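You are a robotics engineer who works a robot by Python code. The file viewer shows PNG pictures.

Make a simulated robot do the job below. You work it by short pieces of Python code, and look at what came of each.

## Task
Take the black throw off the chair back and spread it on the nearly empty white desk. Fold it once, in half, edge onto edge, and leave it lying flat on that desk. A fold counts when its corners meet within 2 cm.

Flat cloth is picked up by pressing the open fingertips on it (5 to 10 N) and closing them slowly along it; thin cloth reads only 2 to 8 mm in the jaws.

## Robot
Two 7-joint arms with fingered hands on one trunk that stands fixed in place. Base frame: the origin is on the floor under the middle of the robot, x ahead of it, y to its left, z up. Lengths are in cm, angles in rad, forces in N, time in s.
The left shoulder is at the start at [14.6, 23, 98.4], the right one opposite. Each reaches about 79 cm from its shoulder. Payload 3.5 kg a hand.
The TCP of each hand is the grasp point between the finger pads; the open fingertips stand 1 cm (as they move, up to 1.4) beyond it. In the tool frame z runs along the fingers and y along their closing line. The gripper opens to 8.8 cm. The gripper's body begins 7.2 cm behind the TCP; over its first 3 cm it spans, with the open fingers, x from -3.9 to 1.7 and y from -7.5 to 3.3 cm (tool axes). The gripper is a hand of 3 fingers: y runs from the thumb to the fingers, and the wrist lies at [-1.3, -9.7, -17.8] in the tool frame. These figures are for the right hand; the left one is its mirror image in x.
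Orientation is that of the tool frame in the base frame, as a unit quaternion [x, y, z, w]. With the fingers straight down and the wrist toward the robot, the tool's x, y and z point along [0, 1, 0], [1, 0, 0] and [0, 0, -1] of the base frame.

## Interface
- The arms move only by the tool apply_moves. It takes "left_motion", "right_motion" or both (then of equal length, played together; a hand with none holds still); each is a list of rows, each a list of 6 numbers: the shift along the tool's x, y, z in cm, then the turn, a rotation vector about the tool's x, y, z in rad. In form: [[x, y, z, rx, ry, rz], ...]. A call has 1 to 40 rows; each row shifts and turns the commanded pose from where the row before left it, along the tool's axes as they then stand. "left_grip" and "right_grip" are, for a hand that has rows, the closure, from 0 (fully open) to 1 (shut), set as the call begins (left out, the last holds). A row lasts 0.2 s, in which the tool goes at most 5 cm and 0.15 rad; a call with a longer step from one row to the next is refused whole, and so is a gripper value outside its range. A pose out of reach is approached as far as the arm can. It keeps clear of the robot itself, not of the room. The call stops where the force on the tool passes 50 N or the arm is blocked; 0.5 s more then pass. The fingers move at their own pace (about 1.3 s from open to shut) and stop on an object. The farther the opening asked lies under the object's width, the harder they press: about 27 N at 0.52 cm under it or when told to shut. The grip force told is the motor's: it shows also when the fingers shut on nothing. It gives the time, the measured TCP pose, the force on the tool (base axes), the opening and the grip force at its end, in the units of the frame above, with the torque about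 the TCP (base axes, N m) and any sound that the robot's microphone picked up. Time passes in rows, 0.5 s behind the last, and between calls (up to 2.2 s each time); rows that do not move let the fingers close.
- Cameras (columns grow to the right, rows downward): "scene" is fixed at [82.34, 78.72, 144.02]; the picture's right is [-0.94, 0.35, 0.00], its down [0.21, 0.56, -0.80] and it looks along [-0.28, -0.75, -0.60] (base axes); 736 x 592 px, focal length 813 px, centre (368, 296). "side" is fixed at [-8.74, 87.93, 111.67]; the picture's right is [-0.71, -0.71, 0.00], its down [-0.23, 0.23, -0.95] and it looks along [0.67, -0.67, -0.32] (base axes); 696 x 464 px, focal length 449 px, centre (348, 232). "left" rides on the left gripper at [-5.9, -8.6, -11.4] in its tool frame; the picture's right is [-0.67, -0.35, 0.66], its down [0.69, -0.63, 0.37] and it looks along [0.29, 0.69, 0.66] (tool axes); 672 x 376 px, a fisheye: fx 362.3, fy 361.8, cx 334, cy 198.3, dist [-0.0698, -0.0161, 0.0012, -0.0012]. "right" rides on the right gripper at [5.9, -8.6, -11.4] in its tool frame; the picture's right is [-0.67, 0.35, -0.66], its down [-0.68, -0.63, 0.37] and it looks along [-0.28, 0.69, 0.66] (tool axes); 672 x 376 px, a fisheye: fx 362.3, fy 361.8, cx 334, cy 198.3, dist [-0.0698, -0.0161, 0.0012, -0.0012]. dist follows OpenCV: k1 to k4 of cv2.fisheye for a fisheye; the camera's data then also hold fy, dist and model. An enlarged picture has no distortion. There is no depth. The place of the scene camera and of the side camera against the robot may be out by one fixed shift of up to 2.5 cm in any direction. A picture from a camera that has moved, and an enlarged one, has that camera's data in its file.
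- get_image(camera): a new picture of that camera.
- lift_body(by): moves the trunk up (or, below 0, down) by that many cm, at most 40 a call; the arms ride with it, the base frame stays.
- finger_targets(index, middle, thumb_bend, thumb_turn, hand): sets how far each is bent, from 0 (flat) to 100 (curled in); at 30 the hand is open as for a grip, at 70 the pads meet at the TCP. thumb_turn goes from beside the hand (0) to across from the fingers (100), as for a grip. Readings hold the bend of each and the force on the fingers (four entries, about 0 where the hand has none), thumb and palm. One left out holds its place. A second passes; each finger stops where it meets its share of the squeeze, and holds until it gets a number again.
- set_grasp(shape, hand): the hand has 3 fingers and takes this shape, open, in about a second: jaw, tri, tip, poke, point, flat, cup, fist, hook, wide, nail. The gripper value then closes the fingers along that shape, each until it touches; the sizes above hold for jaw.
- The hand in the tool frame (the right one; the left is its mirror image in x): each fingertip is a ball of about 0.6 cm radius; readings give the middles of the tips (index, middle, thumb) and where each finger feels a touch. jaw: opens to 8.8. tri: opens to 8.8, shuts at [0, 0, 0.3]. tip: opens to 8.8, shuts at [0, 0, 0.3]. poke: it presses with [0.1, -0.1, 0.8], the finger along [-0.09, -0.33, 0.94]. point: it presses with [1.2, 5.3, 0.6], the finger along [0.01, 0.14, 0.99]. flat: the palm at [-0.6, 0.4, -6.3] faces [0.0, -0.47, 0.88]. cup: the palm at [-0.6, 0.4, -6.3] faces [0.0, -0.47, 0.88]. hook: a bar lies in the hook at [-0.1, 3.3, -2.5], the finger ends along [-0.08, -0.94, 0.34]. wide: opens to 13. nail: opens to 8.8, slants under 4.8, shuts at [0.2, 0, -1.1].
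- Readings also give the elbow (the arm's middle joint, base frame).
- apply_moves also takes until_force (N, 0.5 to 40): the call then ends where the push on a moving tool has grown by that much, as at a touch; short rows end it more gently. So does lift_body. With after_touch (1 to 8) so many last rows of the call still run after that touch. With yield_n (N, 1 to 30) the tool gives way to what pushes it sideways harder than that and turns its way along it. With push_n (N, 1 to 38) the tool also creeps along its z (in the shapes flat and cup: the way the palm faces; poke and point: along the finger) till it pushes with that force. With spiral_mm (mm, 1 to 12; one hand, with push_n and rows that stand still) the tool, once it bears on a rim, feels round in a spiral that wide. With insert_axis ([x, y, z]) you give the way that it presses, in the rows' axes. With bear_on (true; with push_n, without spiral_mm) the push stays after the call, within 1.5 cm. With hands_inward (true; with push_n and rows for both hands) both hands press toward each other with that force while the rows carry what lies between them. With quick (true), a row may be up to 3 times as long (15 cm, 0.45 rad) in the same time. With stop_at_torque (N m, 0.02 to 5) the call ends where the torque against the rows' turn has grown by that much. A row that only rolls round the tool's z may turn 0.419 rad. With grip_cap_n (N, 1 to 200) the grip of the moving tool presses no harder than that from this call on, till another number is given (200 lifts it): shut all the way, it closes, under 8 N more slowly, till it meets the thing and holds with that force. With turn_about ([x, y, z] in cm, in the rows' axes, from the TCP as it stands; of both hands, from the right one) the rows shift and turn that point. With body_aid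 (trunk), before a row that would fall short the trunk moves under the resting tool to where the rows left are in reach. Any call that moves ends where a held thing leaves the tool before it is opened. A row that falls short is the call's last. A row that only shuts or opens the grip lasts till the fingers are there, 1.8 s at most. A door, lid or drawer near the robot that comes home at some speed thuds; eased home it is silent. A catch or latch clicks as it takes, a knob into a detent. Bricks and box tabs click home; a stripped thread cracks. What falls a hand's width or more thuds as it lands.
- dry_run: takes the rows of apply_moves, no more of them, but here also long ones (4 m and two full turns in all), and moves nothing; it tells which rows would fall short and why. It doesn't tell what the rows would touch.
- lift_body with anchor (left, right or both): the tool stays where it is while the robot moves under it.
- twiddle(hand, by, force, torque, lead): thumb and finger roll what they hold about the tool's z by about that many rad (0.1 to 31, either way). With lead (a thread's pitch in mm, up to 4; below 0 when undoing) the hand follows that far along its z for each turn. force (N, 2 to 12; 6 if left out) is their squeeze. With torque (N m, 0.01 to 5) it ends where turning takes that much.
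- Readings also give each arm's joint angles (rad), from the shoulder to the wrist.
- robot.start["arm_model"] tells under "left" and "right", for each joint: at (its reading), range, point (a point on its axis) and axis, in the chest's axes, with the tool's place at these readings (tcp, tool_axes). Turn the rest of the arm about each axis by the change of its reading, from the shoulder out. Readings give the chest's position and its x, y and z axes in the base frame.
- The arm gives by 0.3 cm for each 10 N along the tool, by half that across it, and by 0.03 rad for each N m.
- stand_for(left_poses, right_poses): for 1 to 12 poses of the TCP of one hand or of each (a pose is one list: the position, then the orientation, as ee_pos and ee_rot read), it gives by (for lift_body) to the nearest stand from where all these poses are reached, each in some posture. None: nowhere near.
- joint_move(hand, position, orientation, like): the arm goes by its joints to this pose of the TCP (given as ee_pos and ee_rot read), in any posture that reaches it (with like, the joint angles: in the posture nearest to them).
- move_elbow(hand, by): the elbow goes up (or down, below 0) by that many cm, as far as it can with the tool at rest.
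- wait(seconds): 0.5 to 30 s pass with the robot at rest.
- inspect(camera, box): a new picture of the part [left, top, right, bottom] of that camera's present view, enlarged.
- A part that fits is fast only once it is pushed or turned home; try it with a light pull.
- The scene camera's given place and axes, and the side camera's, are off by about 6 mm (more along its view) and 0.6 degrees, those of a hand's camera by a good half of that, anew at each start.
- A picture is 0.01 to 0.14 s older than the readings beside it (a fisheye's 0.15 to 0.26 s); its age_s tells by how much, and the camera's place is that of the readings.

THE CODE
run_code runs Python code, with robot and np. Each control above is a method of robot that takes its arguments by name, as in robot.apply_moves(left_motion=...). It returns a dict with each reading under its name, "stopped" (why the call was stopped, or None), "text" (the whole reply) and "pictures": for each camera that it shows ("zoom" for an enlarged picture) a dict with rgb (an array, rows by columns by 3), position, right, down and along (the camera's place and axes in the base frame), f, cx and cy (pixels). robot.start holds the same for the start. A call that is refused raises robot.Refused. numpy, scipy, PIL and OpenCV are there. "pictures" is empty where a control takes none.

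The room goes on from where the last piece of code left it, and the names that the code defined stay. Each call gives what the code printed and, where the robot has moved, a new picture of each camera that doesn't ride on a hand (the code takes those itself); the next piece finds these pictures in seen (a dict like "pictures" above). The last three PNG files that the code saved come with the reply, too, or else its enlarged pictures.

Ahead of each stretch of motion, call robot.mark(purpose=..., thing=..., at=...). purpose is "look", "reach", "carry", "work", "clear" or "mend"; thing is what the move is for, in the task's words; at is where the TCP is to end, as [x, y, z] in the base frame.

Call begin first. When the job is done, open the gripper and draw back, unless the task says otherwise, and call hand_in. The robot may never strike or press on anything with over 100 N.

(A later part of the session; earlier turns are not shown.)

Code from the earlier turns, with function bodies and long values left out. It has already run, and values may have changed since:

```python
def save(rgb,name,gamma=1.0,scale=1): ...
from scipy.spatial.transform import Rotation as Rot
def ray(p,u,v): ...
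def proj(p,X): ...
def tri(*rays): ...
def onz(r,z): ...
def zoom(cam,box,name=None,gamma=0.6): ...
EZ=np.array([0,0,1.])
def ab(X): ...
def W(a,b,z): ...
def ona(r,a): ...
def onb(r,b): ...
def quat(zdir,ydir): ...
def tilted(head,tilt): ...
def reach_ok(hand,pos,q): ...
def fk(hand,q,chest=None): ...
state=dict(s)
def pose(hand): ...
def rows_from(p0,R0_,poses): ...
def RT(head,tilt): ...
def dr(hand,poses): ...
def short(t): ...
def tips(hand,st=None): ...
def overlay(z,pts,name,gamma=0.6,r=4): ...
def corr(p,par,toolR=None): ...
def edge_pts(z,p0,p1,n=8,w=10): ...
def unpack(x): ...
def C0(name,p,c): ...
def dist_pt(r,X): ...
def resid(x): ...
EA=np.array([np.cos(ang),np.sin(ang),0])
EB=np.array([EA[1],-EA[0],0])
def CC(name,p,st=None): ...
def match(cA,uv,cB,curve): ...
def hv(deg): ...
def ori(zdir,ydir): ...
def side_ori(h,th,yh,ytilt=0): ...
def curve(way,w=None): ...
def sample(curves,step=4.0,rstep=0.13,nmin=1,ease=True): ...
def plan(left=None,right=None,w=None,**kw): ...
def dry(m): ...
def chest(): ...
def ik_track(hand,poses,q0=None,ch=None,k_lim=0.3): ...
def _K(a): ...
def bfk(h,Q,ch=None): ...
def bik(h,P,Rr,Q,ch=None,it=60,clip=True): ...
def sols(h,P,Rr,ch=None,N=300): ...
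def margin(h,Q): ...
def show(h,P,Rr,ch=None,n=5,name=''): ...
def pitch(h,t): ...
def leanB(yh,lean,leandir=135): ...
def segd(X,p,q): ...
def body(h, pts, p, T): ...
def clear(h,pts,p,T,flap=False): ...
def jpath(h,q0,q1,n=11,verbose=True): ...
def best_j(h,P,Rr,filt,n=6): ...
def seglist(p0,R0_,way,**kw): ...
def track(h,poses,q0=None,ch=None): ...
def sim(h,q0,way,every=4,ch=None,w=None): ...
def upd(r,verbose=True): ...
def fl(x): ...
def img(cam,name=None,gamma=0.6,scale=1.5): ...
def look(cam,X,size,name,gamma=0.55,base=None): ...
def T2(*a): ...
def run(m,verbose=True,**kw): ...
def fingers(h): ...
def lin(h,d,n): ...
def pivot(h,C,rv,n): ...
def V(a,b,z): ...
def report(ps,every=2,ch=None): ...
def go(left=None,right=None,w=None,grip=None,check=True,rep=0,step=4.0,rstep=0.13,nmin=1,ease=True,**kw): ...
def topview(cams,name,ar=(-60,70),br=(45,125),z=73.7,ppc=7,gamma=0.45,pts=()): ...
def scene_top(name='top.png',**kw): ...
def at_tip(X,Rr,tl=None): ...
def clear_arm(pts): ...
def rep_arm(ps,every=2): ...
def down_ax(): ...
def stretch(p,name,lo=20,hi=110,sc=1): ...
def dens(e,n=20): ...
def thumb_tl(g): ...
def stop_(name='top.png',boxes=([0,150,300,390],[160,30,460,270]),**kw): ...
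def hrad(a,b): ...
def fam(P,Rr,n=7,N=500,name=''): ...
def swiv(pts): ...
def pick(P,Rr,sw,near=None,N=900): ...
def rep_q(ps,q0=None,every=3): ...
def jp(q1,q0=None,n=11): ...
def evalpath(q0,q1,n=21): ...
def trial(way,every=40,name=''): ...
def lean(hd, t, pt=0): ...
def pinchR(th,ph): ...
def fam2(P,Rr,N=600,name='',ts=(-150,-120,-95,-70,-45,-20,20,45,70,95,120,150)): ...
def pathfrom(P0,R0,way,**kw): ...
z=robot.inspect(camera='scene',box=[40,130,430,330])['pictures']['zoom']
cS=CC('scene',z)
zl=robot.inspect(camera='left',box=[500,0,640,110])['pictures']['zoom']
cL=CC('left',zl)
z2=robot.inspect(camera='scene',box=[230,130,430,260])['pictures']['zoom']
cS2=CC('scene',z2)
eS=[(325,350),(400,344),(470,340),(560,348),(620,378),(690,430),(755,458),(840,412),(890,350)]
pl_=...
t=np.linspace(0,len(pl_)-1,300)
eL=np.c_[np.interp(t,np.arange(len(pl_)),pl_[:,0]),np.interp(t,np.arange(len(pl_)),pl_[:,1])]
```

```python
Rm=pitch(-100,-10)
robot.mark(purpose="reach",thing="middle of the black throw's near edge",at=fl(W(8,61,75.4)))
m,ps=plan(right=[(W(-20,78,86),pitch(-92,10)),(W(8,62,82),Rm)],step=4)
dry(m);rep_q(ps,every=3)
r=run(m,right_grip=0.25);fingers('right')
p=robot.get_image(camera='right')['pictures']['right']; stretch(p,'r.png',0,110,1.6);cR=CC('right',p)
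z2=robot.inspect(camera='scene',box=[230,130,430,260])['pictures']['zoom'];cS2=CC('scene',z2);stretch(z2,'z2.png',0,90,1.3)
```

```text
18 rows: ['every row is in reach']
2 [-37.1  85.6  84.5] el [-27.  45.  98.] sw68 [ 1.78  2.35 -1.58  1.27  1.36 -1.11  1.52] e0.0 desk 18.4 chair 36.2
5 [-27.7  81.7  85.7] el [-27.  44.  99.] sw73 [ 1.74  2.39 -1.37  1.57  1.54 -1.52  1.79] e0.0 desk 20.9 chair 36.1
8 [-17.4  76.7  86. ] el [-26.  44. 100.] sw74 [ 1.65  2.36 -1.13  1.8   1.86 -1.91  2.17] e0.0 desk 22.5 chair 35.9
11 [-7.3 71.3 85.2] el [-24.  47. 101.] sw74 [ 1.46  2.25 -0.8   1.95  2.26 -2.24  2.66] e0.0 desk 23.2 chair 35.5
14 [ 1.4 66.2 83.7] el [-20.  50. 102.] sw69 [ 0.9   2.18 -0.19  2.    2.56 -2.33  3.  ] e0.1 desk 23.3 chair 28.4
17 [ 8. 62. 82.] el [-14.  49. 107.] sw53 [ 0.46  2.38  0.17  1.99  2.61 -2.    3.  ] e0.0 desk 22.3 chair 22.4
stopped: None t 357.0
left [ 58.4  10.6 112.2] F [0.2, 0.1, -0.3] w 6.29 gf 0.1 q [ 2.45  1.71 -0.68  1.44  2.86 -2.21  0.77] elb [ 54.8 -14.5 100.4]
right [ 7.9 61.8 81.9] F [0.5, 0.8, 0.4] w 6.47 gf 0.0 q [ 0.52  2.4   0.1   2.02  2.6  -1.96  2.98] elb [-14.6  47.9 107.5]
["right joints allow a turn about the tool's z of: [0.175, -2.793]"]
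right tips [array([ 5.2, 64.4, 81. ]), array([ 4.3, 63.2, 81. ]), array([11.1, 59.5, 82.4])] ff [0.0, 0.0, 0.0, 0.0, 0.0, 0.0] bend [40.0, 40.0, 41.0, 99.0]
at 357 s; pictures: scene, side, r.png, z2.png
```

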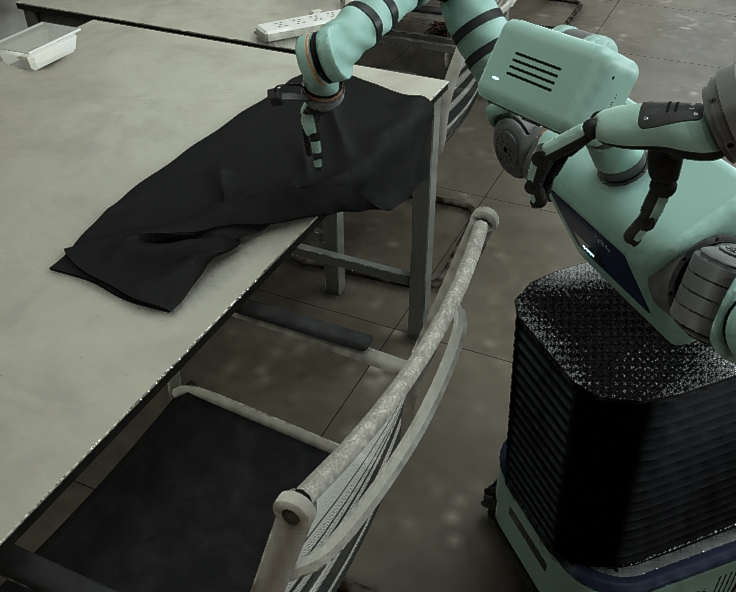

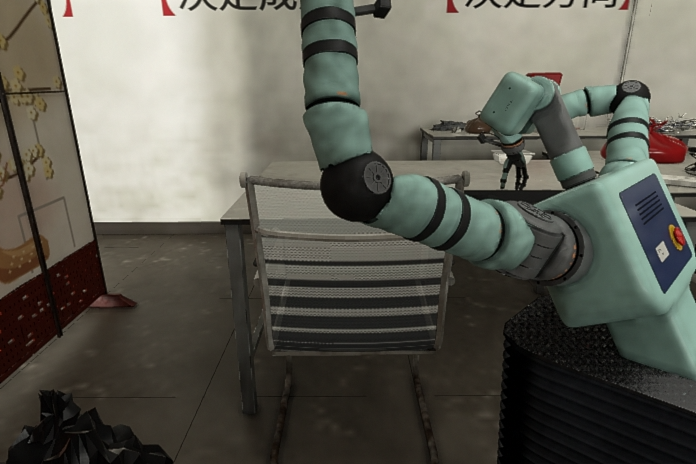

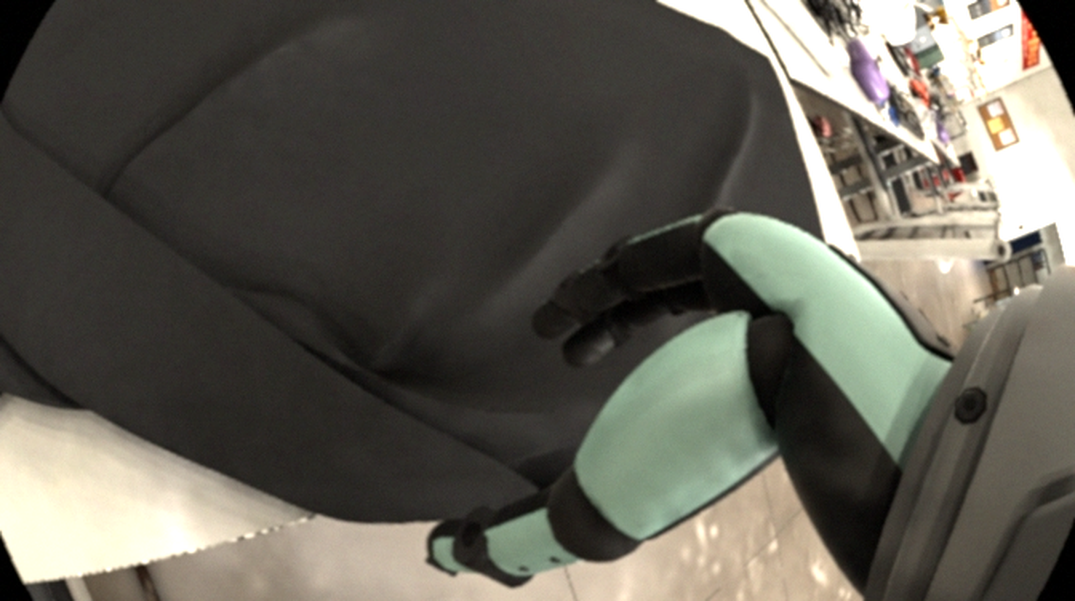

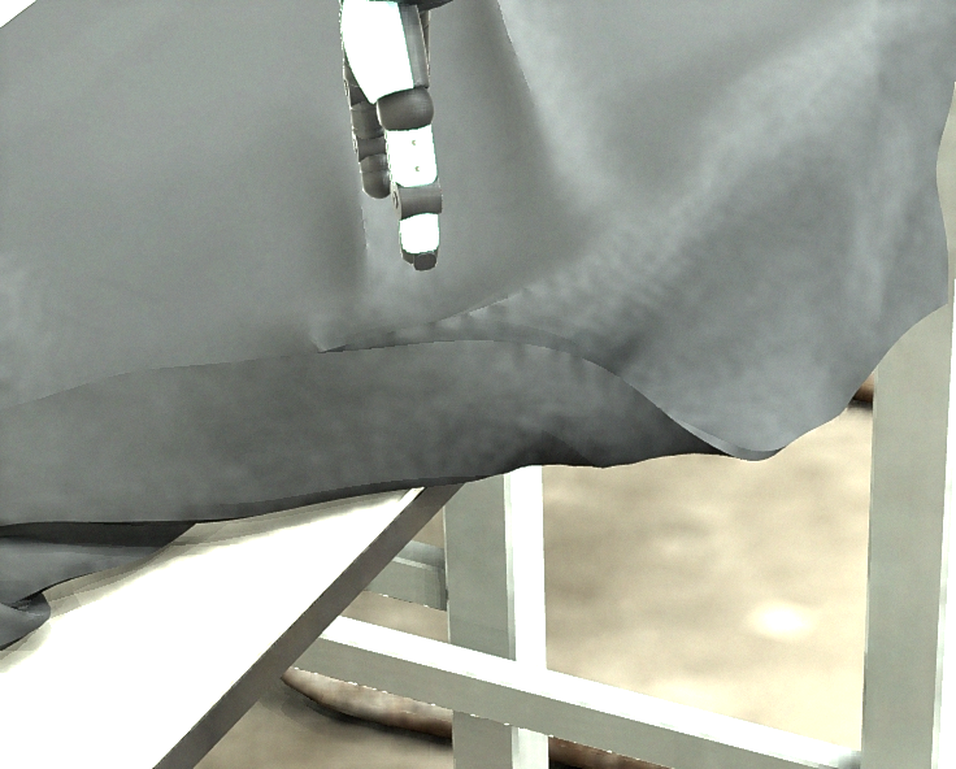

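```python
zr=robot.inspect(camera='right',box=[120,130,400,376])['pictures']['zoom'];cRz=CC('right',zr);stretch(zr,'r.png',15,75,1.5)
pr=np.array([(0,112),(100,192),(220,285),(300,345),(400,410),(480,452),(535,485)],float)
t=np.linspace(0,len(pr)-1,400);eR=np.c_[np.interp(t,np.arange(len(pr)),pr[:,0]),np.interp(t,np.arange(len(pr)),pr[:,1])]
for uv in [(0,408),(130,372),(230,360),(325,350),(400,344),(470,340),(520,342),(560,348),(620,378)]:
    rs=ray(cS2,uv[0]/1.3,uv[1]/1.3);res=[T2(rs,ray(cR,u/1.6,v/1.6)) for u,v in eR];e=np.array([r[1][0] for r in res]);j=e.argmin()
    print(uv,res[j],eR[j].round(0))
```

```text
(0, 408) (array([18.4, 72.2, 77.2]), [0.0, 0.0]) [ 99. 191.]
(130, 372) (array([15.1, 69. , 77.7]), [0.0, 0.0]) [193. 264.]
(230, 360) (array([12.6, 66.6, 77.4]), [0.0, 0.0]) [281. 331.]
(325, 350) (array([10. , 64.1, 77. ]), [0.0, 0.0]) [368. 389.]
(400, 344) (array([ 7.8, 62.4, 76.6]), [0.01, 0.01]) [435. 428.]
(470, 340) (array([ 5.8, 60.7, 76.1]), [0.0, 0.0]) [490. 458.]
(520, 342) (array([ 4.4, 59.5, 75.5]), [0.01, 0.01]) [521. 477.]
(560, 348) (array([ 3.1, 58.6, 74.7]), [0.17, 0.17]) [535. 485.]
(620, 378) (array([ 0.8, 57.8, 72.2]), [0.66, 0.66]) [535. 485.]
at 357 s; pictures: r.png
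```

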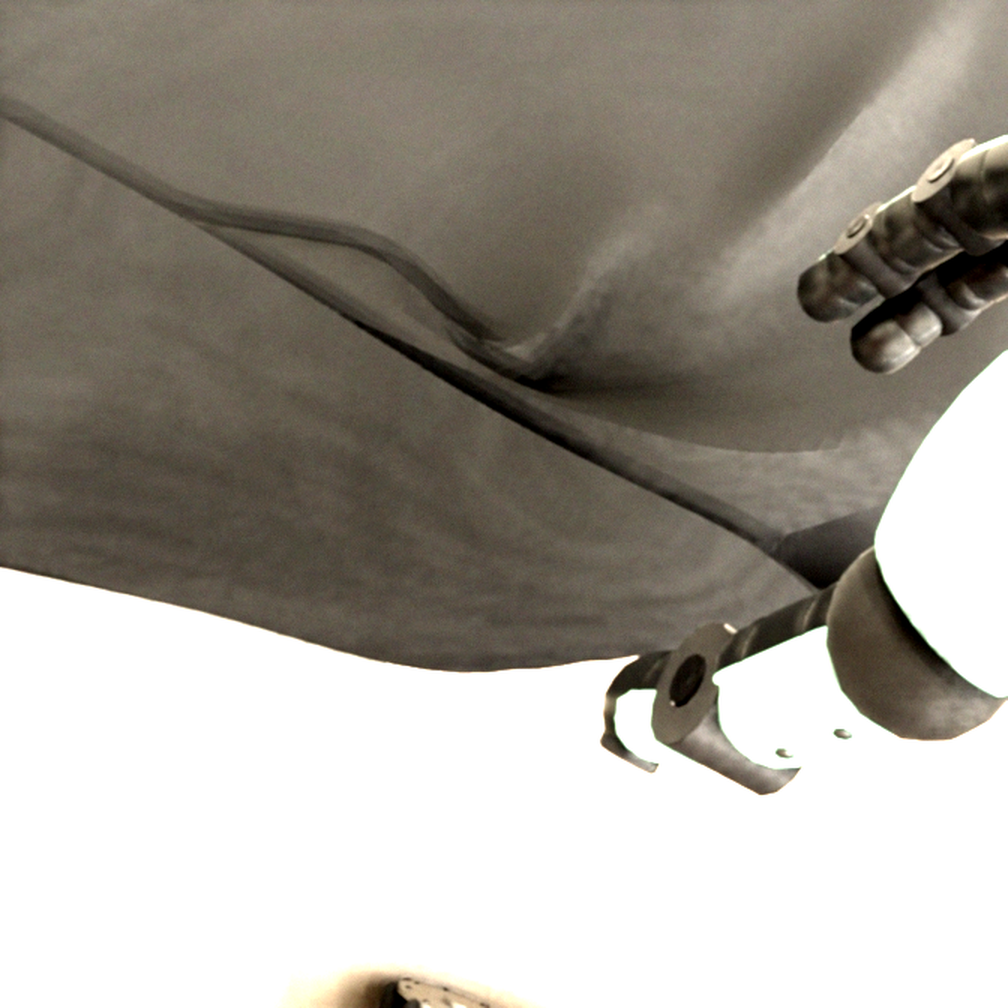

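```python
print(T2(ray(cS2,318/1.3,338/1.3),ray(cRz,515/1.5,360/1.5)))
def curvetri(c1,pts1,s1,c2,pl2,s2):
    pr=np.array(pl2,float);t=np.linspace(0,len(pr)-1,300);e2=np.c_[np.interp(t,np.arange(len(pr)),pr[:,0]),np.interp(t,np.arange(len(pr)),pr[:,1])]
    for uv in pts1:
        rs=ray(c1,uv[0]/s1,uv[1]/s1);res=[T2(rs,ray(c2,u/s2,v/s2)) for u,v in e2];e=np.array([r[1][0] for r in res]);j=e.argmin()
        print(uv,res[j],e2[j].round(0))
curvetri(cS2,[(350,343),(400,330),(450,315),(510,298)],1.3,cRz,[(540,392),(620,425),(700,447),(780,452),(850,445)],1.5)
z3=robot.inspect(camera='scene',box=[270,165,395,225])['pictures']['zoom'];cS3=CC('scene',z3);stretch(z3,'z2.png',10,50,1.4)
zl=robot.inspect(camera='left',box=[585,35,630,75])['pictures']['zoom'];cL=CC('left',zl);stretch(zl,'l.png',10,70,1.3)
zr2=robot.inspect(camera='right',box=[220,200,380,330])['pictures']['zoom'];cRz2=CC('right',zr2);stretch(zr2,'r.png',15,70,1.3)
```

```text
(array([ 9.5, 64.9, 77.1]), [0.17, 0.17])
(350, 343) (array([ 8.6, 64. , 76.6]), [0.0, 0.0]) [573. 406.]
(400, 330) (array([ 6.8, 62.9, 76.5]), [0.01, 0.01]) [662. 437.]
(450, 315) (array([ 4.6, 62.1, 76.2]), [0.0, 0.0]) [752. 450.]
(510, 298) (array([ 1.3, 61.4, 75.4]), [0.0, 0.0]) [850. 445.]
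at 357 s; pictures: z2.png, l.png, r.png
```

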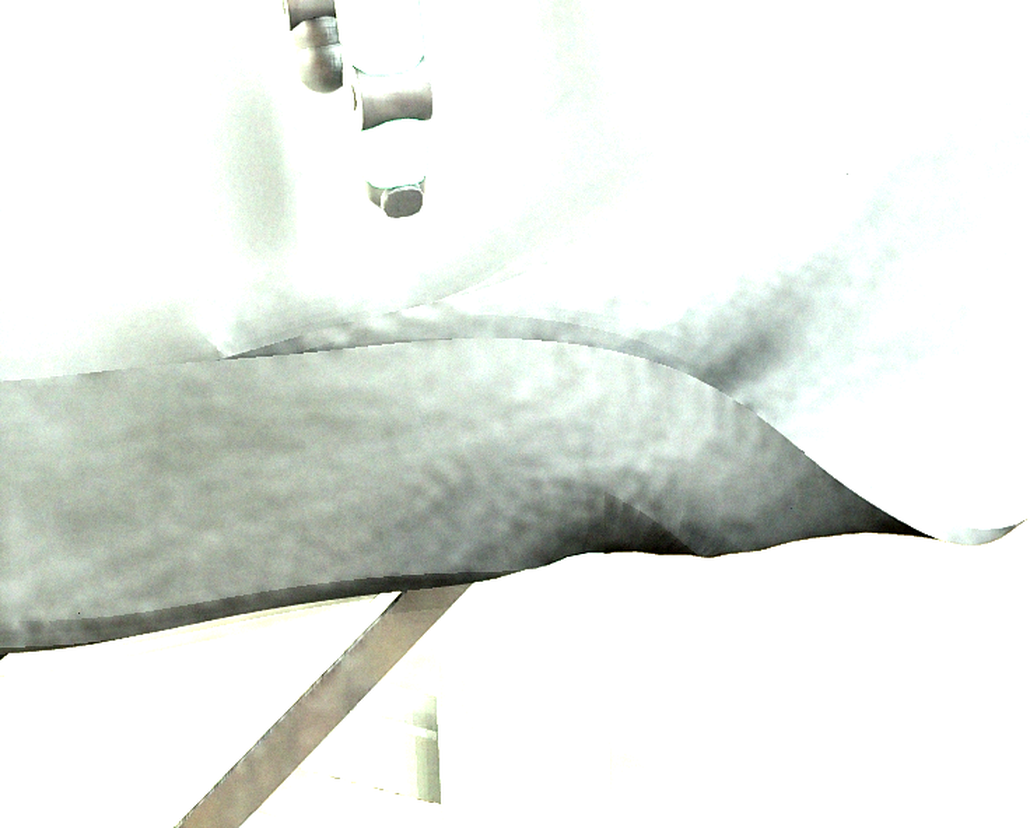

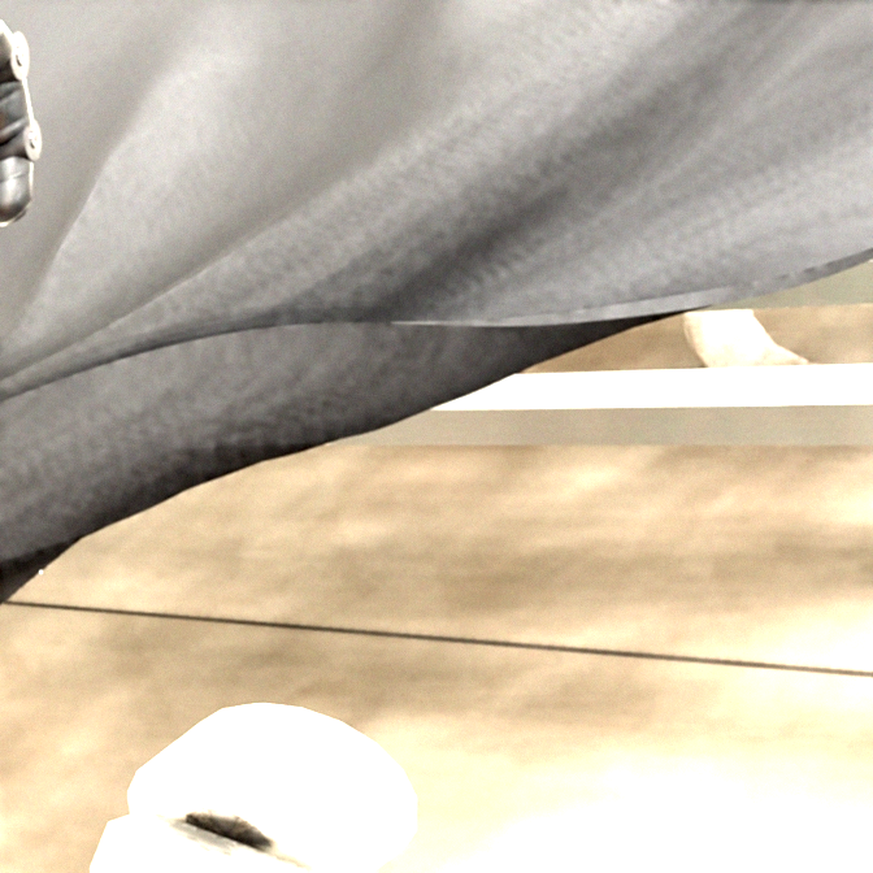

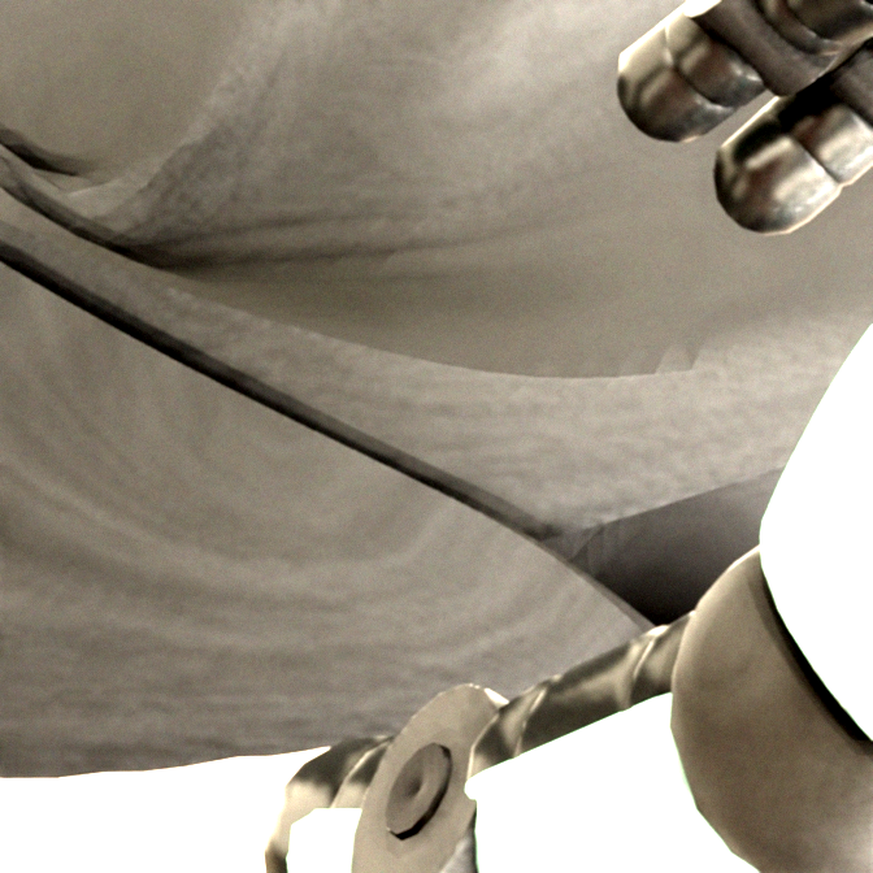

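```python
curvetri(cS3,[(500,337),(600,345),(650,358),(700,378),(750,410),(800,450),(850,488),(900,520),(940,538)],1.4,cL,[(0,398),(100,360),(200,333),(300,322),(400,322),(500,326),(600,323),(680,312)],1.3)
def rollR(roll,pt,hd=-45):  # fingertips lead toward +a by roll
    return Rot.from_rotvec(np.radians(roll)*np.cross(-EZ,EA))*pitch(hd,pt)
qn=np.array(state['right_joint angles'])
for hd in (-45,-65,-85):
  for roll in (-30,0,30,55):
    for pt_ in (0,-15):
        Rr=rollR(roll,pt_,hd);P,_=at_tip(W(1.5,58.1,71),Rr,np.array([-0.2,3.8,0.3]))
        Q,pts=sols('right',P,Rr,N=150);k=Q[:,5]<0;Q=Q[k];pts=pts[k]
        if not len(Q): print(hd,roll,pt_,'none');continue
        j=abs(Q-qn).sum(1).argmin();print(hd,roll,pt_,len(Q),Q[j].round(2),'el',ab(pts[j,3]).round(0),'wr',ab(pts[j,5]).round(0),'sw%.0f'%swiv(pts[j]))
```

```text
(500, 337) (array([ 9.6, 58.2, 78.6]), [0.0, 0.0]) [  2. 397.]
(600, 345) (array([ 5.7, 58. , 76.5]), [0.0, 0.0]) [157. 345.]
(650, 358) (array([ 4.4, 57.5, 75.6]), [0.0, 0.0]) [222. 331.]
(700, 378) (array([ 3.3, 56.9, 74.7]), [0.0, 0.0]) [288. 323.]
(750, 410) (array([ 2. , 56.3, 73.4]), [0.0, 0.0]) [361. 322.]
(800, 450) (array([ 0.6, 55.9, 71.8]), [0.01, 0.01]) [440. 324.]
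(850, 488) (array([-0.9, 55.4, 70.2]), [0.0, 0.0]) [522. 325.]
(900, 520) (array([-2.5, 54.9, 68.7]), [0.0, 0.0]) [607. 322.]
(940, 538) (array([-3.9, 54.6, 67.5]), [0.0, 0.0]) [680. 312.]
-45 -30 0 none
-45 -30 -15 45 [ 0.21  2.25  0.27  2.39  2.31 -1.99  2.4 ] el [-14.  52. 103.] wr [11. 50. 90.] sw55
-45 0 0 none
-45 0 -15 none
-45 30 0 none
-45 30 -15 none
-45 55 0 none
-45 55 -15 29 [ 0.52  0.26  1.42  2.51  2.57 -2.75  2.03] el [-11.  36.  57.] wr [-16.  50.  82.] sw176
-65 -30 0 43 [-0.1   2.57  0.43  2.44  2.25 -2.    2.99] el [ -5.  51. 106.] wr [14. 45. 85.] sw39
-65 -30 -15 45 [ 0.12  2.57  0.21  2.32  2.34 -1.74  2.6 ] el [ -7.  49. 108.] wr [14. 50. 88.] sw36
-65 0 0 none
-65 0 -15 15 [ 0.09  1.54  0.72  2.51  2.42 -2.52  3.  ] el [-25.  52.  86.] wr [ 3. 50. 92.] sw98
-65 30 0 none
-65 30 -15 none
-65 55 0 none
-65 55 -15 20 [-0.43  0.75  1.09  2.51  1.88 -1.21  1.74] el [-34.  31.  76.] wr [-15.  50.  84.] sw111
-85 -30 0 38 [-0.37  2.57  0.64  2.25  2.54 -2.31 -2.83] el [ -3.  54. 102.] wr [17. 47. 83.] sw44
-85 -30 -15 45 [-0.06  2.57  0.35  2.22  2.48 -1.9   3.  ] el [ -5.  51. 106.] wr [16. 51. 87.] sw38
-85 0 0 7 [ 0.33  2.25  0.16  2.51  2.17 -1.92 -3.  ] el [-15.  52. 103.] wr [ 9. 47. 89.] sw55
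-85 0 -15 31 [ 0.9   2.31 -0.42  2.48  2.18 -1.58  2.83] el [-20.  48. 105.] wr [ 6. 51. 92.] sw54
-85 30 0 none
-85 30 -15 7 [-1.    1.35  1.5   2.51  1.88 -1.33  2.56] el [-32.  42.  95.] wr [-5. 51. 91.] sw80
-85 55 0 none
-85 55 -15 26 [ 0.32  0.55  1.21  2.51  2.47 -2.59  2.83] el [-20.  39.  62.] wr [-13.  51.  87.] sw157
at 357 s; pictures: none, as the robot has not moved
```

```python
TF=np.array([-0.2,3.8,0.3])
def PL(P,Rr): return fl(np.r_[P,Rr.as_quat()])
for roll,pt_,hd in [(0,3,-45),(20,3,-45),(35,3,-45),(10,0,-60),(-15,0,-55)]:
    Rr=rollR(roll,pt_,hd)
    L=[PL(*at_tip(W(-4,58.1,72),Rr,TF)),PL(*at_tip(W(1.5,58.1,69.5),Rr,TF)),PL(W(0,54,80),Rr),PL(W(-12,91,76),pitch(-25,15))]
    r=robot.stand_for(right_poses=L);print(roll,pt_,hd,r['text'][:300])
print(state['chest position'],state['chest axes'],state['trunk travel left (down, up)'])
print(robot.start['chest position'],robot.start['chest axes'],robot.start.get('trunk travel left (down, up)'))
```

```text
0 3 -45 by: None
20 3 -45 by: None
35 3 -45 by: None
10 0 -60 by: None
-15 0 -55 by: 10.0
[13.07, 0.0, 88.23] [[0.8552, -0.0001, -0.5183], [0.0, 1.0, -0.0003], [0.5183, 0.0003, 0.8552]] [0.1, 45.5]
[8.81, 0.08, 97.12] [[0.924, 0.0001, -0.3823], [-0.0004, 1.0, -0.0008], [0.3823, 0.0009, 0.924]] [-6.9, 38.5]
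at 357 s; pictures: scene, side
```

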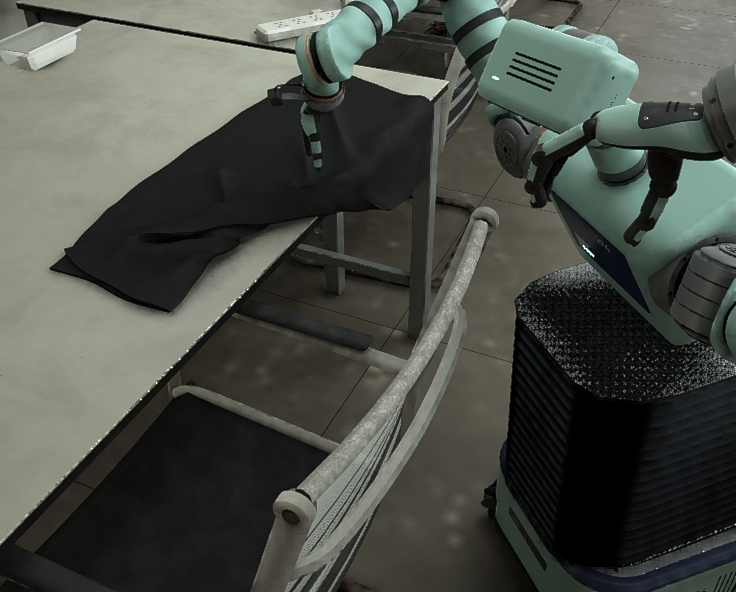

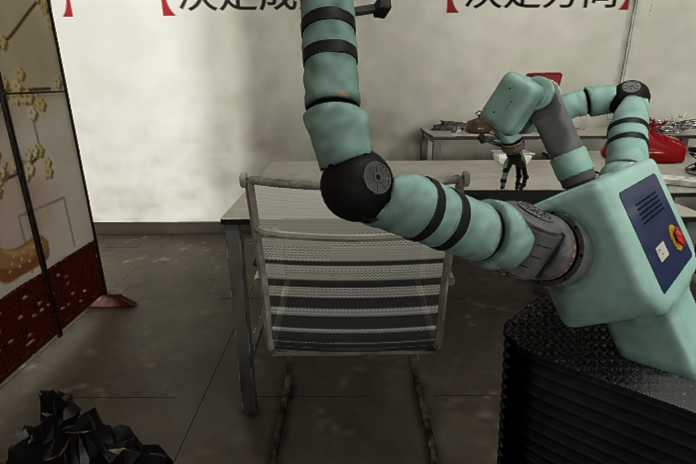

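```python
for roll,pt_,hd in [(0,3,-45),(20,3,-45),(35,3,-45),(10,0,-60),(-15,0,-55),(0,-5,-60)]:
    Rr=rollR(roll,pt_,hd)
    L=[PL(*at_tip(W(-4,58.1,72),Rr,TF)),PL(*at_tip(W(1.5,58.1,69.5),Rr,TF))]
    r=robot.stand_for(right_poses=L);print(roll,pt_,hd,r['text'][:100])
def chs(dz):
    bow=np.radians(31.2-0.98*dz);c,s=np.cos(bow),np.sin(bow)
    return np.array([13.07-0.48*dz,0,88.23+dz]),np.array([[c,0,-s],[0,1,0],[s,0,c]]).T
print(chest(),chs(0))
for dz in (10,18,26):
  for roll,pt_,hd in [(0,0,-45),(20,0,-45),(0,0,-60),(-15,0,-55)]:
    Rr=rollR(roll,pt_,hd)
    for X in (W(-4,58.1,72),W(1.5,58.1,69.5)):
        P,_=at_tip(X,Rr,TF);Q,pts=sols('right',P,Rr,ch=chs(dz),N=120);k=Q[:,5]<0;Q=Q[k];pts=pts[k]
        if not len(Q): print(dz,hd,roll,pt_,'none');continue
        j=abs(Q-qn).sum(1).argmin();print(dz,hd,roll,pt_,len(Q),Q[j].round(2),'sh',ab(pts[j,1]).round(0),'el',ab(pts[j,3]).round(0),'wr',ab(pts[j,5]).round(0))
```

```text
0 3 -45 by: 10.0
20 3 -45 by: 10.0
35 3 -45 by: 10.0
10 0 -60 by: 10.0
-15 0 -55 by: 10.0
0 -5 -60 by: 10.0
(array([13.07,  0.  , 88.23]), array([[ 0.855,  0.   ,  0.518],
       [-0.   ,  1.   ,  0.   ],
       [-0.518, -0.   ,  0.855]])) (array([13.07,  0.  , 88.23]), array([[ 0.855,  0.   ,  0.518],
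       [ 0.   ,  1.   ,  0.   ],
       [-0.518,  0.   ,  0.855]]))
10 -45 0 0 none
10 -45 0 0 3 [-0.46  2.45  0.11  2.49  0.94 -1.21  3.  ] sh [-9. 25. 97.] el [-12.  50. 113.] wr [ 0. 45. 88.]
10 -45 20 0 none
10 -45 20 0 1 [-0.7   1.74  0.38  2.51  0.59 -1.2   2.7 ] sh [-10.  24.  98.] el [-29.  47. 102.] wr [-6. 45. 86.]
10 -60 0 0 1 [-1.15  1.89  1.    2.51  1.27 -1.71  2.83] sh [-10.  24.  99.] el [-25.  49. 106.] wr [-2. 45. 90.]
10 -60 0 0 19 [ 0.51  1.49 -0.5   2.49  1.48 -2.26  2.96] sh [-8. 26. 97.] el [-24.  52.  93.] wr [ 4. 45. 88.]
10 -55 -15 0 8 [-0.42  2.38  0.2   2.49  1.43 -1.55  2.87] sh [-9. 25. 97.] el [-14.  50. 113.] wr [ 2. 45. 89.]
10 -55 -15 0 20 [-1.13  2.34  0.99  2.3   1.56 -1.89  2.93] sh [-10.  24.  99.] el [-13.  54. 105.] wr [ 7. 45. 87.]
18 -45 0 0 43 [-1.06  2.35  0.38  2.29  0.72 -1.2   2.96] sh [-12.  21. 107.] el [-17.  50. 116.] wr [-5. 45. 90.]
18 -45 0 0 34 [ 0.38  1.35 -0.73  2.27  0.91 -1.77  2.45] sh [-11.  23. 105.] el [-26.  48.  97.] wr [ 0. 45. 88.]
18 -45 20 0 35 [ 0.2   1.84 -0.92  2.37  0.23 -1.03  2.91] sh [-11.  23. 105.] el [-30.  46. 111.] wr [-11.  45.  89.]
18 -45 20 0 51 [ 0.5   1.61 -1.11  2.3   0.39 -1.2   2.81] sh [-11.  23. 105.] el [-28.  48. 104.] wr [-6. 45. 86.]
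18 -60 0 0 25 [ 0.17  1.36 -0.45  2.33  1.11 -2.    2.66] sh [-11.  23. 105.] el [-29.  46.  97.] wr [-2. 45. 90.]
18 -60 0 0 26 [ 0.34  1.1  -0.54  2.2   1.1  -2.2   2.67] sh [-11.  23. 105.] el [-25.  46.  90.] wr [ 4. 45. 88.]
18 -55 -15 0 45 [ 0.54  1.39 -0.86  2.28  1.33 -2.25  2.75] sh [-11.  23. 105.] el [-25.  49.  99.] wr [ 2. 45. 89.]
18 -55 -15 0 31 [ 0.62  1.15 -0.87  2.13  1.36 -2.42  2.79] sh [-11.  23. 106.] el [-20.  49.  93.] wr [ 7. 45. 87.]
26 -45 0 0 40 [ 0.08  1.19 -0.62  2.05  0.67 -1.53  2.19] sh [-14.  20. 114.] el [-31.  41. 101.] wr [-5. 45. 90.]
26 -45 0 0 29 [ 0.59  1.2  -1.23  1.93  0.73 -1.51  2.49] sh [-13.  21. 114.] el [-24.  47. 103.] wr [ 0. 45. 88.]
26 -45 20 0 36 [ 0.45  1.51 -1.32  2.07  0.17 -1.01  2.85] sh [-14.  20. 114.] el [-30.  46. 110.] wr [-11.  45.  89.]
26 -45 20 0 52 [ 0.5   1.32 -1.29  1.96  0.28 -1.1   2.76] sh [-13.  21. 114.] el [-27.  46. 105.] wr [-6. 45. 86.]
26 -60 0 0 48 [ 0.13  1.05 -0.58  2.01  0.81 -1.85  2.43] sh [-14.  20. 114.] el [-29.  41.  98.] wr [-2. 45. 90.]
26 -60 0 0 47 [ 0.45  1.02 -0.94  1.85  0.87 -1.83  2.61] sh [-14.  20. 114.] el [-23.  45.  98.] wr [ 4. 45. 88.]
26 -55 -15 0 30 [ 0.28  1.   -0.72  1.93  0.94 -2.13  2.41] sh [-14.  20. 114.] el [-26.  42.  97.] wr [ 2. 45. 89.]
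26 -55 -15 0 27 [ 0.5   0.91 -0.94  1.75  0.98 -2.11  2.49] sh [-13.  21. 114.] el [-20.  44.  96.] wr [ 7. 45. 87.]
at 357 s; pictures: scene, side
```

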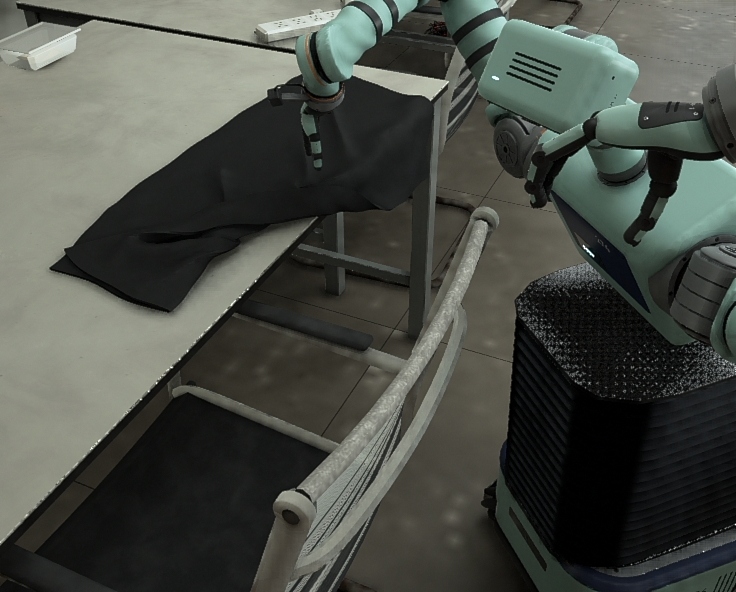

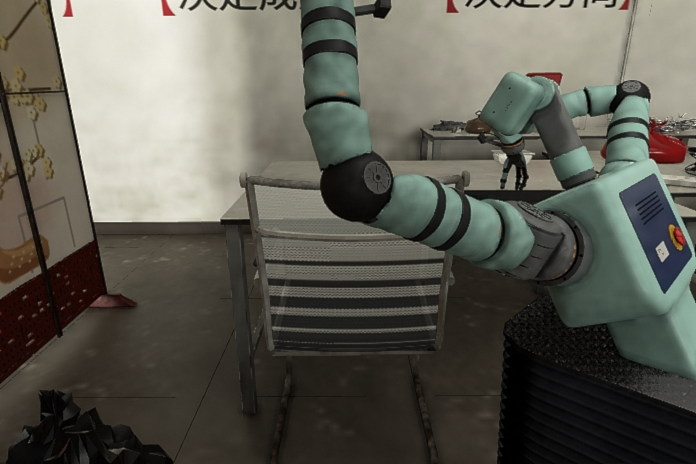

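```python
def onb(r,b):
    o,d=r; return o+d*(b-o@EB)/(d@EB)
for uv in [(470,583),(540,567),(600,552),(710,555),(860,533),(960,543)]:
    r_=ray(cS3,uv[0]/1.4,uv[1]/1.4);print(uv,[ab(onb(r_,b)) for b in (56,57.5,59)])
def simq(seq,q0=None,every=2):
    q=np.array(state['right_joint angles'] if q0 is None else q0,float)[None]
    for i,(P,Rr,dz) in enumerate(seq):
        q,pts,e,er=bik('right',P,Rr,q,chs(dz),it=8)
        if i%every==every-1 or i==len(seq)-1: print(i,ab(P),'dz',round(dz),q[0].round(2),'el',ab(pts[0,3]).round(0),'e%.1f'%e[0],'er%.2f'%er[0],'desk',clear_arm(pts[0]))
    return q[0]
P0,R0=pose('right');DZ=18
Rg=rollR(18,2,-47)
s1=[(P0,R0,d) for d in np.linspace(0,DZ,10)[1:]]
way=[(W(-2,56,80),rollR(12,-2,-60)),at_tip(W(-5,57.8,75),Rg,TF),at_tip(W(-4.5,58.1,71.5),Rg,TF),at_tip(W(1.5,58.1,70),Rg,TF)]
s2=[(p,r,DZ) for p,r in pathfrom(P0,R0,way,step=2.5,rstep=0.13)['right']]
Pg=way[-1][0]
s3=[(p,r,DZ) for p,r in pathfrom(Pg,Rg,[(W(-2,54,78),rollR(12,2,-45)),(W(-5,66,88),pitch(-38,8)),(W(-9,82,86),pitch(-28,24)),(W(-11,91,77),pitch(-25,35))])['right']]
q=simq(s1,every=3);q=simq(s2,q);q=simq(s3,q)
```

```text
(470, 583) [array([15.5, 56. , 76.7]), array([12.7, 57.5, 74.8]), array([ 9.9, 59. , 72.9])]
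(540, 567) [array([12.5, 56. , 75.5]), array([ 9.6, 57.5, 73.5]), array([ 6.7, 59. , 71.5])]
(600, 552) [array([ 9.9, 56. , 74.4]), array([ 6.9, 57.5, 72.4]), array([ 4. , 59. , 70.4])]
(710, 555) [array([ 4.8, 56. , 71.5]), array([ 1.7, 57.5, 69.4]), array([-1.4, 59. , 67.3])]
(860, 533) [array([-2.8, 56. , 67.9]), array([-6.2, 57.5, 65.7]), array([-9.5, 59. , 63.5])]
(960, 543) [array([-8.4, 56. , 64.6]), array([-11.9,  57.5,  62.3]), array([-15.4,  59. ,  60. ])]
2 [ 7.9 61.8 81.9] dz 6 [ 0.01  2.43  0.31  1.97  2.4  -1.71  2.93] el [-12.  49. 113.] e0.0 er0.00 desk 22.2
5 [ 7.9 61.8 81.9] dz 12 [-0.43  2.55  0.43  1.85  2.27 -1.46  2.86] el [-10.  48. 118.] e0.0 er0.00 desk 22.2
8 [ 7.9 61.8 81.9] dz 18 [-0.92  2.57  0.69  1.68  2.15 -1.41  2.88] el [-10.  49. 119.] e1.2 er0.04 desk 22.4
1 [ 6.1 60.9 81.9] dz 18 [-0.88  2.51  0.68  1.83  1.98 -1.37  2.89] el [-12.  49. 119.] e0.0 er0.00 desk 22.4
3 [ 4.  59.7 81.7] dz 18 [-0.83  2.39  0.65  1.99  1.78 -1.34  2.9 ] el [-15.  49. 119.] e0.0 er0.00 desk 22.5
5 [ 1.8 58.4 81.3] dz 18 [-0.81  2.24  0.61  2.15  1.55 -1.34  2.88] el [-20.  48. 118.] e0.0 er0.00 desk 22.6
7 [-0.5 57.  80.6] dz 18 [-0.8   2.07  0.57  2.29  1.3  -1.33  2.8 ] el [-25.  47. 116.] e0.0 er0.00 desk 22.5
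9 [-2.7 55.5 79.5] dz 18 [-0.83  1.87  0.52  2.39  1.01 -1.28  2.68] el [-30.  45. 114.] e0.0 er0.00 desk 22.0
11 [-4.6 54.1 76.1] dz 18 [-0.89  1.83  0.32  2.41  0.51 -1.12  2.78] el [-31.  44. 112.] e0.0 er0.00 desk 19.6
13 [-4.2 54.3 71.6] dz 18 [-1.15  2.15  0.48  2.29  0.26 -1.16  3.  ] el [-23.  49. 114.] e5.7 er0.26 desk 17.0
15 [-0.6 54.4 70.4] dz 18 [-1.15  2.28  0.6   2.26  0.38 -1.26  3.  ] el [-19.  50. 115.] e9.6 er0.35 desk 17.7
16 [ 1.8 54.3 70.3] dz 18 [-1.15  2.35  0.66  2.25  0.47 -1.29  3.  ] el [-17.  50. 115.] e10.4 er0.36 desk 18.3
1 [-0.5 53.5 74.5] dz 18 [-1.15  2.18  0.57  2.36  0.52 -1.23  3.  ] el [-22.  49. 114.] e1.5 er0.08 desk 19.2
3 [-2.4 54.5 79.1] dz 18 [-0.97  1.88  0.56  2.44  0.75 -1.25  2.63] el [-30.  45. 114.] e0.0 er0.00 desk 22.0
5 [-3.6 58.7 84.4] dz 18 [-0.9   1.69  0.77  2.38  1.03 -1.31  2.18] el [-33.  42. 112.] e0.0 er0.00 desk 24.6
7 [-4.8 65.  87.9] dz 18 [-0.87  1.7   0.87  2.18  1.16 -1.26  1.86] el [-33.  43. 112.] e0.0 er0.00 desk 25.9
9 [-6.5 71.8 87.7] dz 18 [-0.86  1.73  0.77  1.97  0.97 -0.96  1.69] el [-33.  43. 112.] e0.0 er0.00 desk 23.6
11 [-8.2 78.9 86.7] dz 18 [-0.82  1.86  0.56  1.69  0.65 -0.55  1.76] el [-30.  45. 113.] e0.0 er0.00 desk 20.9
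13 [-9.5 84.2 85. ] dz 18 [-1.12  2.1   0.53  1.39 -0.26 -0.36  2.77] el [-24.  48. 114.] e0.0 er0.00 desk 17.6
15 [-10.4  88.2  81.1] dz 18 [-1.15  2.22  0.63  1.21 -0.55 -0.54  3.  ] el [-21.  49. 115.] e14.9 er0.31 desk 21.0
17 [-11.  91.  77.] dz 18 [-1.15  2.3   0.62  1.14 -0.48 -0.72  3.  ] el [-18.  50. 115.] e24.0 er0.45 desk 22.0
at 357 s; pictures: none, as the robot has not moved
```

```python
def dp(seq,N=260,wm=0.6,q0=None,minclr=5,show=1):
    L=[]
    for P,Rr,dz in seq:
        Q,pts=sols('right',P,Rr,ch=chs(dz),N=N)
        if not len(Q): print('none at',ab(P),dz);return
        cl=np.array([clear_arm(x) for x in pts]);k=cl>=minclr
        if not k.any(): print('no clearance at',ab(P));return
        Q=Q[k];pts=pts[k];mg=np.array([margin('right',q).min() for q in Q]);L.append((Q,pts,mg,cl[k]))
    c=wm*np.maximum(0,0.35-L[0][2])+(0 if q0 is None else ((L[0][0]-q0)**2).sum(1));bk=[]
    for i in range(1,len(L)):
        D=((L[i][0][:,None]-L[i-1][0][None])**2).sum(2)+c[None];bk.append(D.argmin(1));c=D.min(1)+wm*np.maximum(0,0.35-L[i][2])
    j=c.argmin();idx=[j]
    for b in bk[::-1]: j=b[j];idx.append(j)
    idx=idx[::-1];print('cost',c.min().round(2))
    for i,j in enumerate(idx):
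        if i%show==0 or i==len(idx)-1: print(i,ab(seq[i][0]),round(seq[i][2]),L[i][0][j].round(2),'el',ab(L[i][1][j,3]).round(0),'m%.2f'%L[i][2][j],'desk',L[i][3][j])
    return [L[i][0][j] for i,j in enumerate(idx)]
for DZ,Rg in [(18,rollR(5,0,-50)),(14,rollR(-15,0,-52))]:
    way=[at_tip(W(-5,57.8,76),Rg,TF),at_tip(W(-4.5,58.1,71.5),Rg,TF),at_tip(W(1.5,58.1,70),Rg,TF)]
    Pg=way[-1][0]
    s=[(p,r,DZ) for p,r in way]+[(p,r,DZ) for p,r in pathfrom(Pg,Rg,[(W(0,55,78),rollR(-10,-4,-50)),(W(-4,66,88),pitch(-48,5)),(W(-9,82,86),pitch(-45,20)),(W(-11,91,77),pitch(-45,30))],step=7,rstep=0.2)['right']]
    o=dp(s)
```

```text
cost 2.27
0 [-4.5 54.  76.3] 18 [ 1.83 -0.18  2.41  2.48  0.04 -1.43 -0.93] el [ 19.  34. 102.] m0.03 desk 20.4
1 [-4.  54.3 71.8] 18 [ 1.72 -0.24  2.44  2.37  0.13 -1.36 -0.91] el [18. 32. 98.] m0.12 desk 16.8
2 [ 2.  54.3 70.3] 18 [ 1.84 -0.36  2.53  2.28  0.03 -1.07 -0.92] el [ 20.  28. 101.] m0.04 desk 15.8
3 [ 1.1 54.2 74. ] 18 [ 1.97 -0.35  2.51  2.34 -0.22 -0.96 -0.94] el [ 21.  28. 104.] m0.05 desk 18.4
4 [ 0. 55. 78.] 18 [ 2.12 -0.29  2.51  2.34 -0.55 -0.77 -0.96] el [ 21.  28. 109.] m0.06 desk 20.9
5 [-1.3 57.7 82.7] 18 [ 2.15 -0.2   2.36  2.38 -0.56 -0.92 -1.  ] el [ 20.  30. 111.] m0.14 desk 24.0
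6 [-3.  62.8 87.1] 18 [ 2.19  0.01  2.25  2.29 -0.6  -0.98 -1.08] el [ 18.  35. 115.] m0.23 desk 26.3
7 [-4.8 68.4 87.9] 18 [ 2.14  0.17  2.21  2.14 -0.53 -1.02 -1.15] el [ 15.  40. 115.] m0.36 desk 25.5
8 [-6.9 74.8 87.3] 18 [ 2.05  0.33  2.23  1.94 -0.42 -0.98 -1.27] el [ 12.  44. 114.] m0.34 desk 23.4
9 [-8.7 80.7 86.3] 18 [ 1.94  0.44  2.24  1.72 -0.31 -0.94 -1.33] el [  9.  47. 111.] m0.33 desk 21.1
10 [-9.8 85.1 84.3] 18 [ 1.78  0.49  2.23  1.52 -0.19 -0.9  -1.33] el [  7.  49. 107.] m0.34 desk 17.9
11 [-10.5  88.5  80.7] 18 [ 1.6   0.53  2.23  1.3  -0.04 -0.81 -1.36] el [  4.  50. 102.] m0.34 desk 13.1
12 [-11.  91.  77.] 18 [ 1.42  0.54  2.18  1.07  0.11 -0.7  -1.38] el [ 2. 50. 97.] m0.39 desk 8.6
cost 2.64
0 [-4.3 54.1 76.1] 14 [ 0.37 -0.02  0.45  2.51  0.39 -2.55  1.07] el [-6. 27. 71.] m0.00 desk 19.0
1 [-3.8 54.4 71.6] 14 [ 0.22  0.03  0.35  2.42  0.32 -2.33  1.13] el [-11.  25.  71.] m0.09 desk 16.3
2 [ 2.2 54.4 70.1] 14 [ 0.31 -0.03  0.21  2.29  0.15 -2.29  1.19] el [-7. 26. 71.] m0.22 desk 15.3
3 [ 1.1 54.3 74.2] 14 [ 0.45 -0.14  0.39  2.4   0.18 -2.39  1.  ] el [-2. 26. 72.] m0.11 desk 18.1
4 [-0.1 55.1 78.4] 14 [ 0.7  -0.19  0.64  2.46  0.22 -2.52  0.8 ] el [ 4. 29. 74.] m0.05 desk 19.5
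5 [-1.5 58.1 83.2] 14 [ 0.94 -0.12  0.84  2.46  0.26 -2.57  0.64] el [ 7. 34. 77.] m0.05 desk 18.9
6 [-3.1 63.2 87.3] 14 [ 1.14  0.03  1.02  2.35  0.28 -2.52  0.48] el [ 9. 40. 82.] m0.17 desk 16.4
7 [-4.9 68.7 87.9] 14 [ 1.15  0.15  1.12  2.2   0.3  -2.32  0.36] el [ 7. 43. 83.] m0.31 desk 14.1
8 [-7.  75.  87.3] 14 [ 1.14  0.24  1.2   2.01  0.25 -2.    0.17] el [ 5. 45. 83.] m0.50 desk 12.4
9 [-8.7 80.9 86.3] 14 [ 1.11  0.33  1.24  1.81  0.25 -1.72  0.04] el [ 2. 46. 83.] m0.71 desk 10.8
10 [-9.8 85.2 84.3] 14 [ 1.02  0.4   1.22  1.63  0.26 -1.46 -0.  ] el [-1. 47. 82.] m0.80 desk 9.0
11 [-10.5  88.5  80.6] 14 [ 0.98  0.43  1.26  1.45  0.24 -1.18 -0.12] el [-2. 47. 82.] m0.83 desk 7.1
12 [-11.  91.  77.] 14 [ 0.94  0.46  1.27  1.26  0.25 -0.92 -0.24] el [-4. 47. 81.] m0.86 desk 5.0
at 357 s; pictures: none, as the robot has not moved
```

```python
P0,R0=pose('right')
u,v=proj(CC('side',seen['side']),P0+np.array([0,0,6]))
zs=robot.inspect(camera='side',box=[int(u-58),int(v-39),int(u+58),int(v+39)])['pictures']['zoom'];cD=CC('side',zs)
from PIL import Image,ImageDraw
im=Image.fromarray(np.clip(255*(zs['rgb']/255.)**0.6,0,255).astype('uint8')).resize((1392,928),Image.LANCZOS);d=ImageDraw.Draw(im)
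for y in range(-8,9,2):
    for z_ in range(-10,2,2):
        uu,vv=proj(cD,P0+R0.apply([0,y,z_]));d.ellipse([2*uu-2,2*vv-2,2*uu+2,2*vv+2],fill=(255,0,0) if (y or z_) else (0,0,255))
for t in tips('right'):
    uu,vv=proj(cD,t);d.ellipse([2*uu-3,2*vv-3,2*uu+3,2*vv+3],fill=(255,255,0))
im.save('s.png');print(state['right_fingertips'])
```

```text
[[0.57, 3.82, 0.34], [-0.99, 3.86, 0.29], [-0.02, -3.99, 0.2]]
at 357 s; pictures: s.png
```

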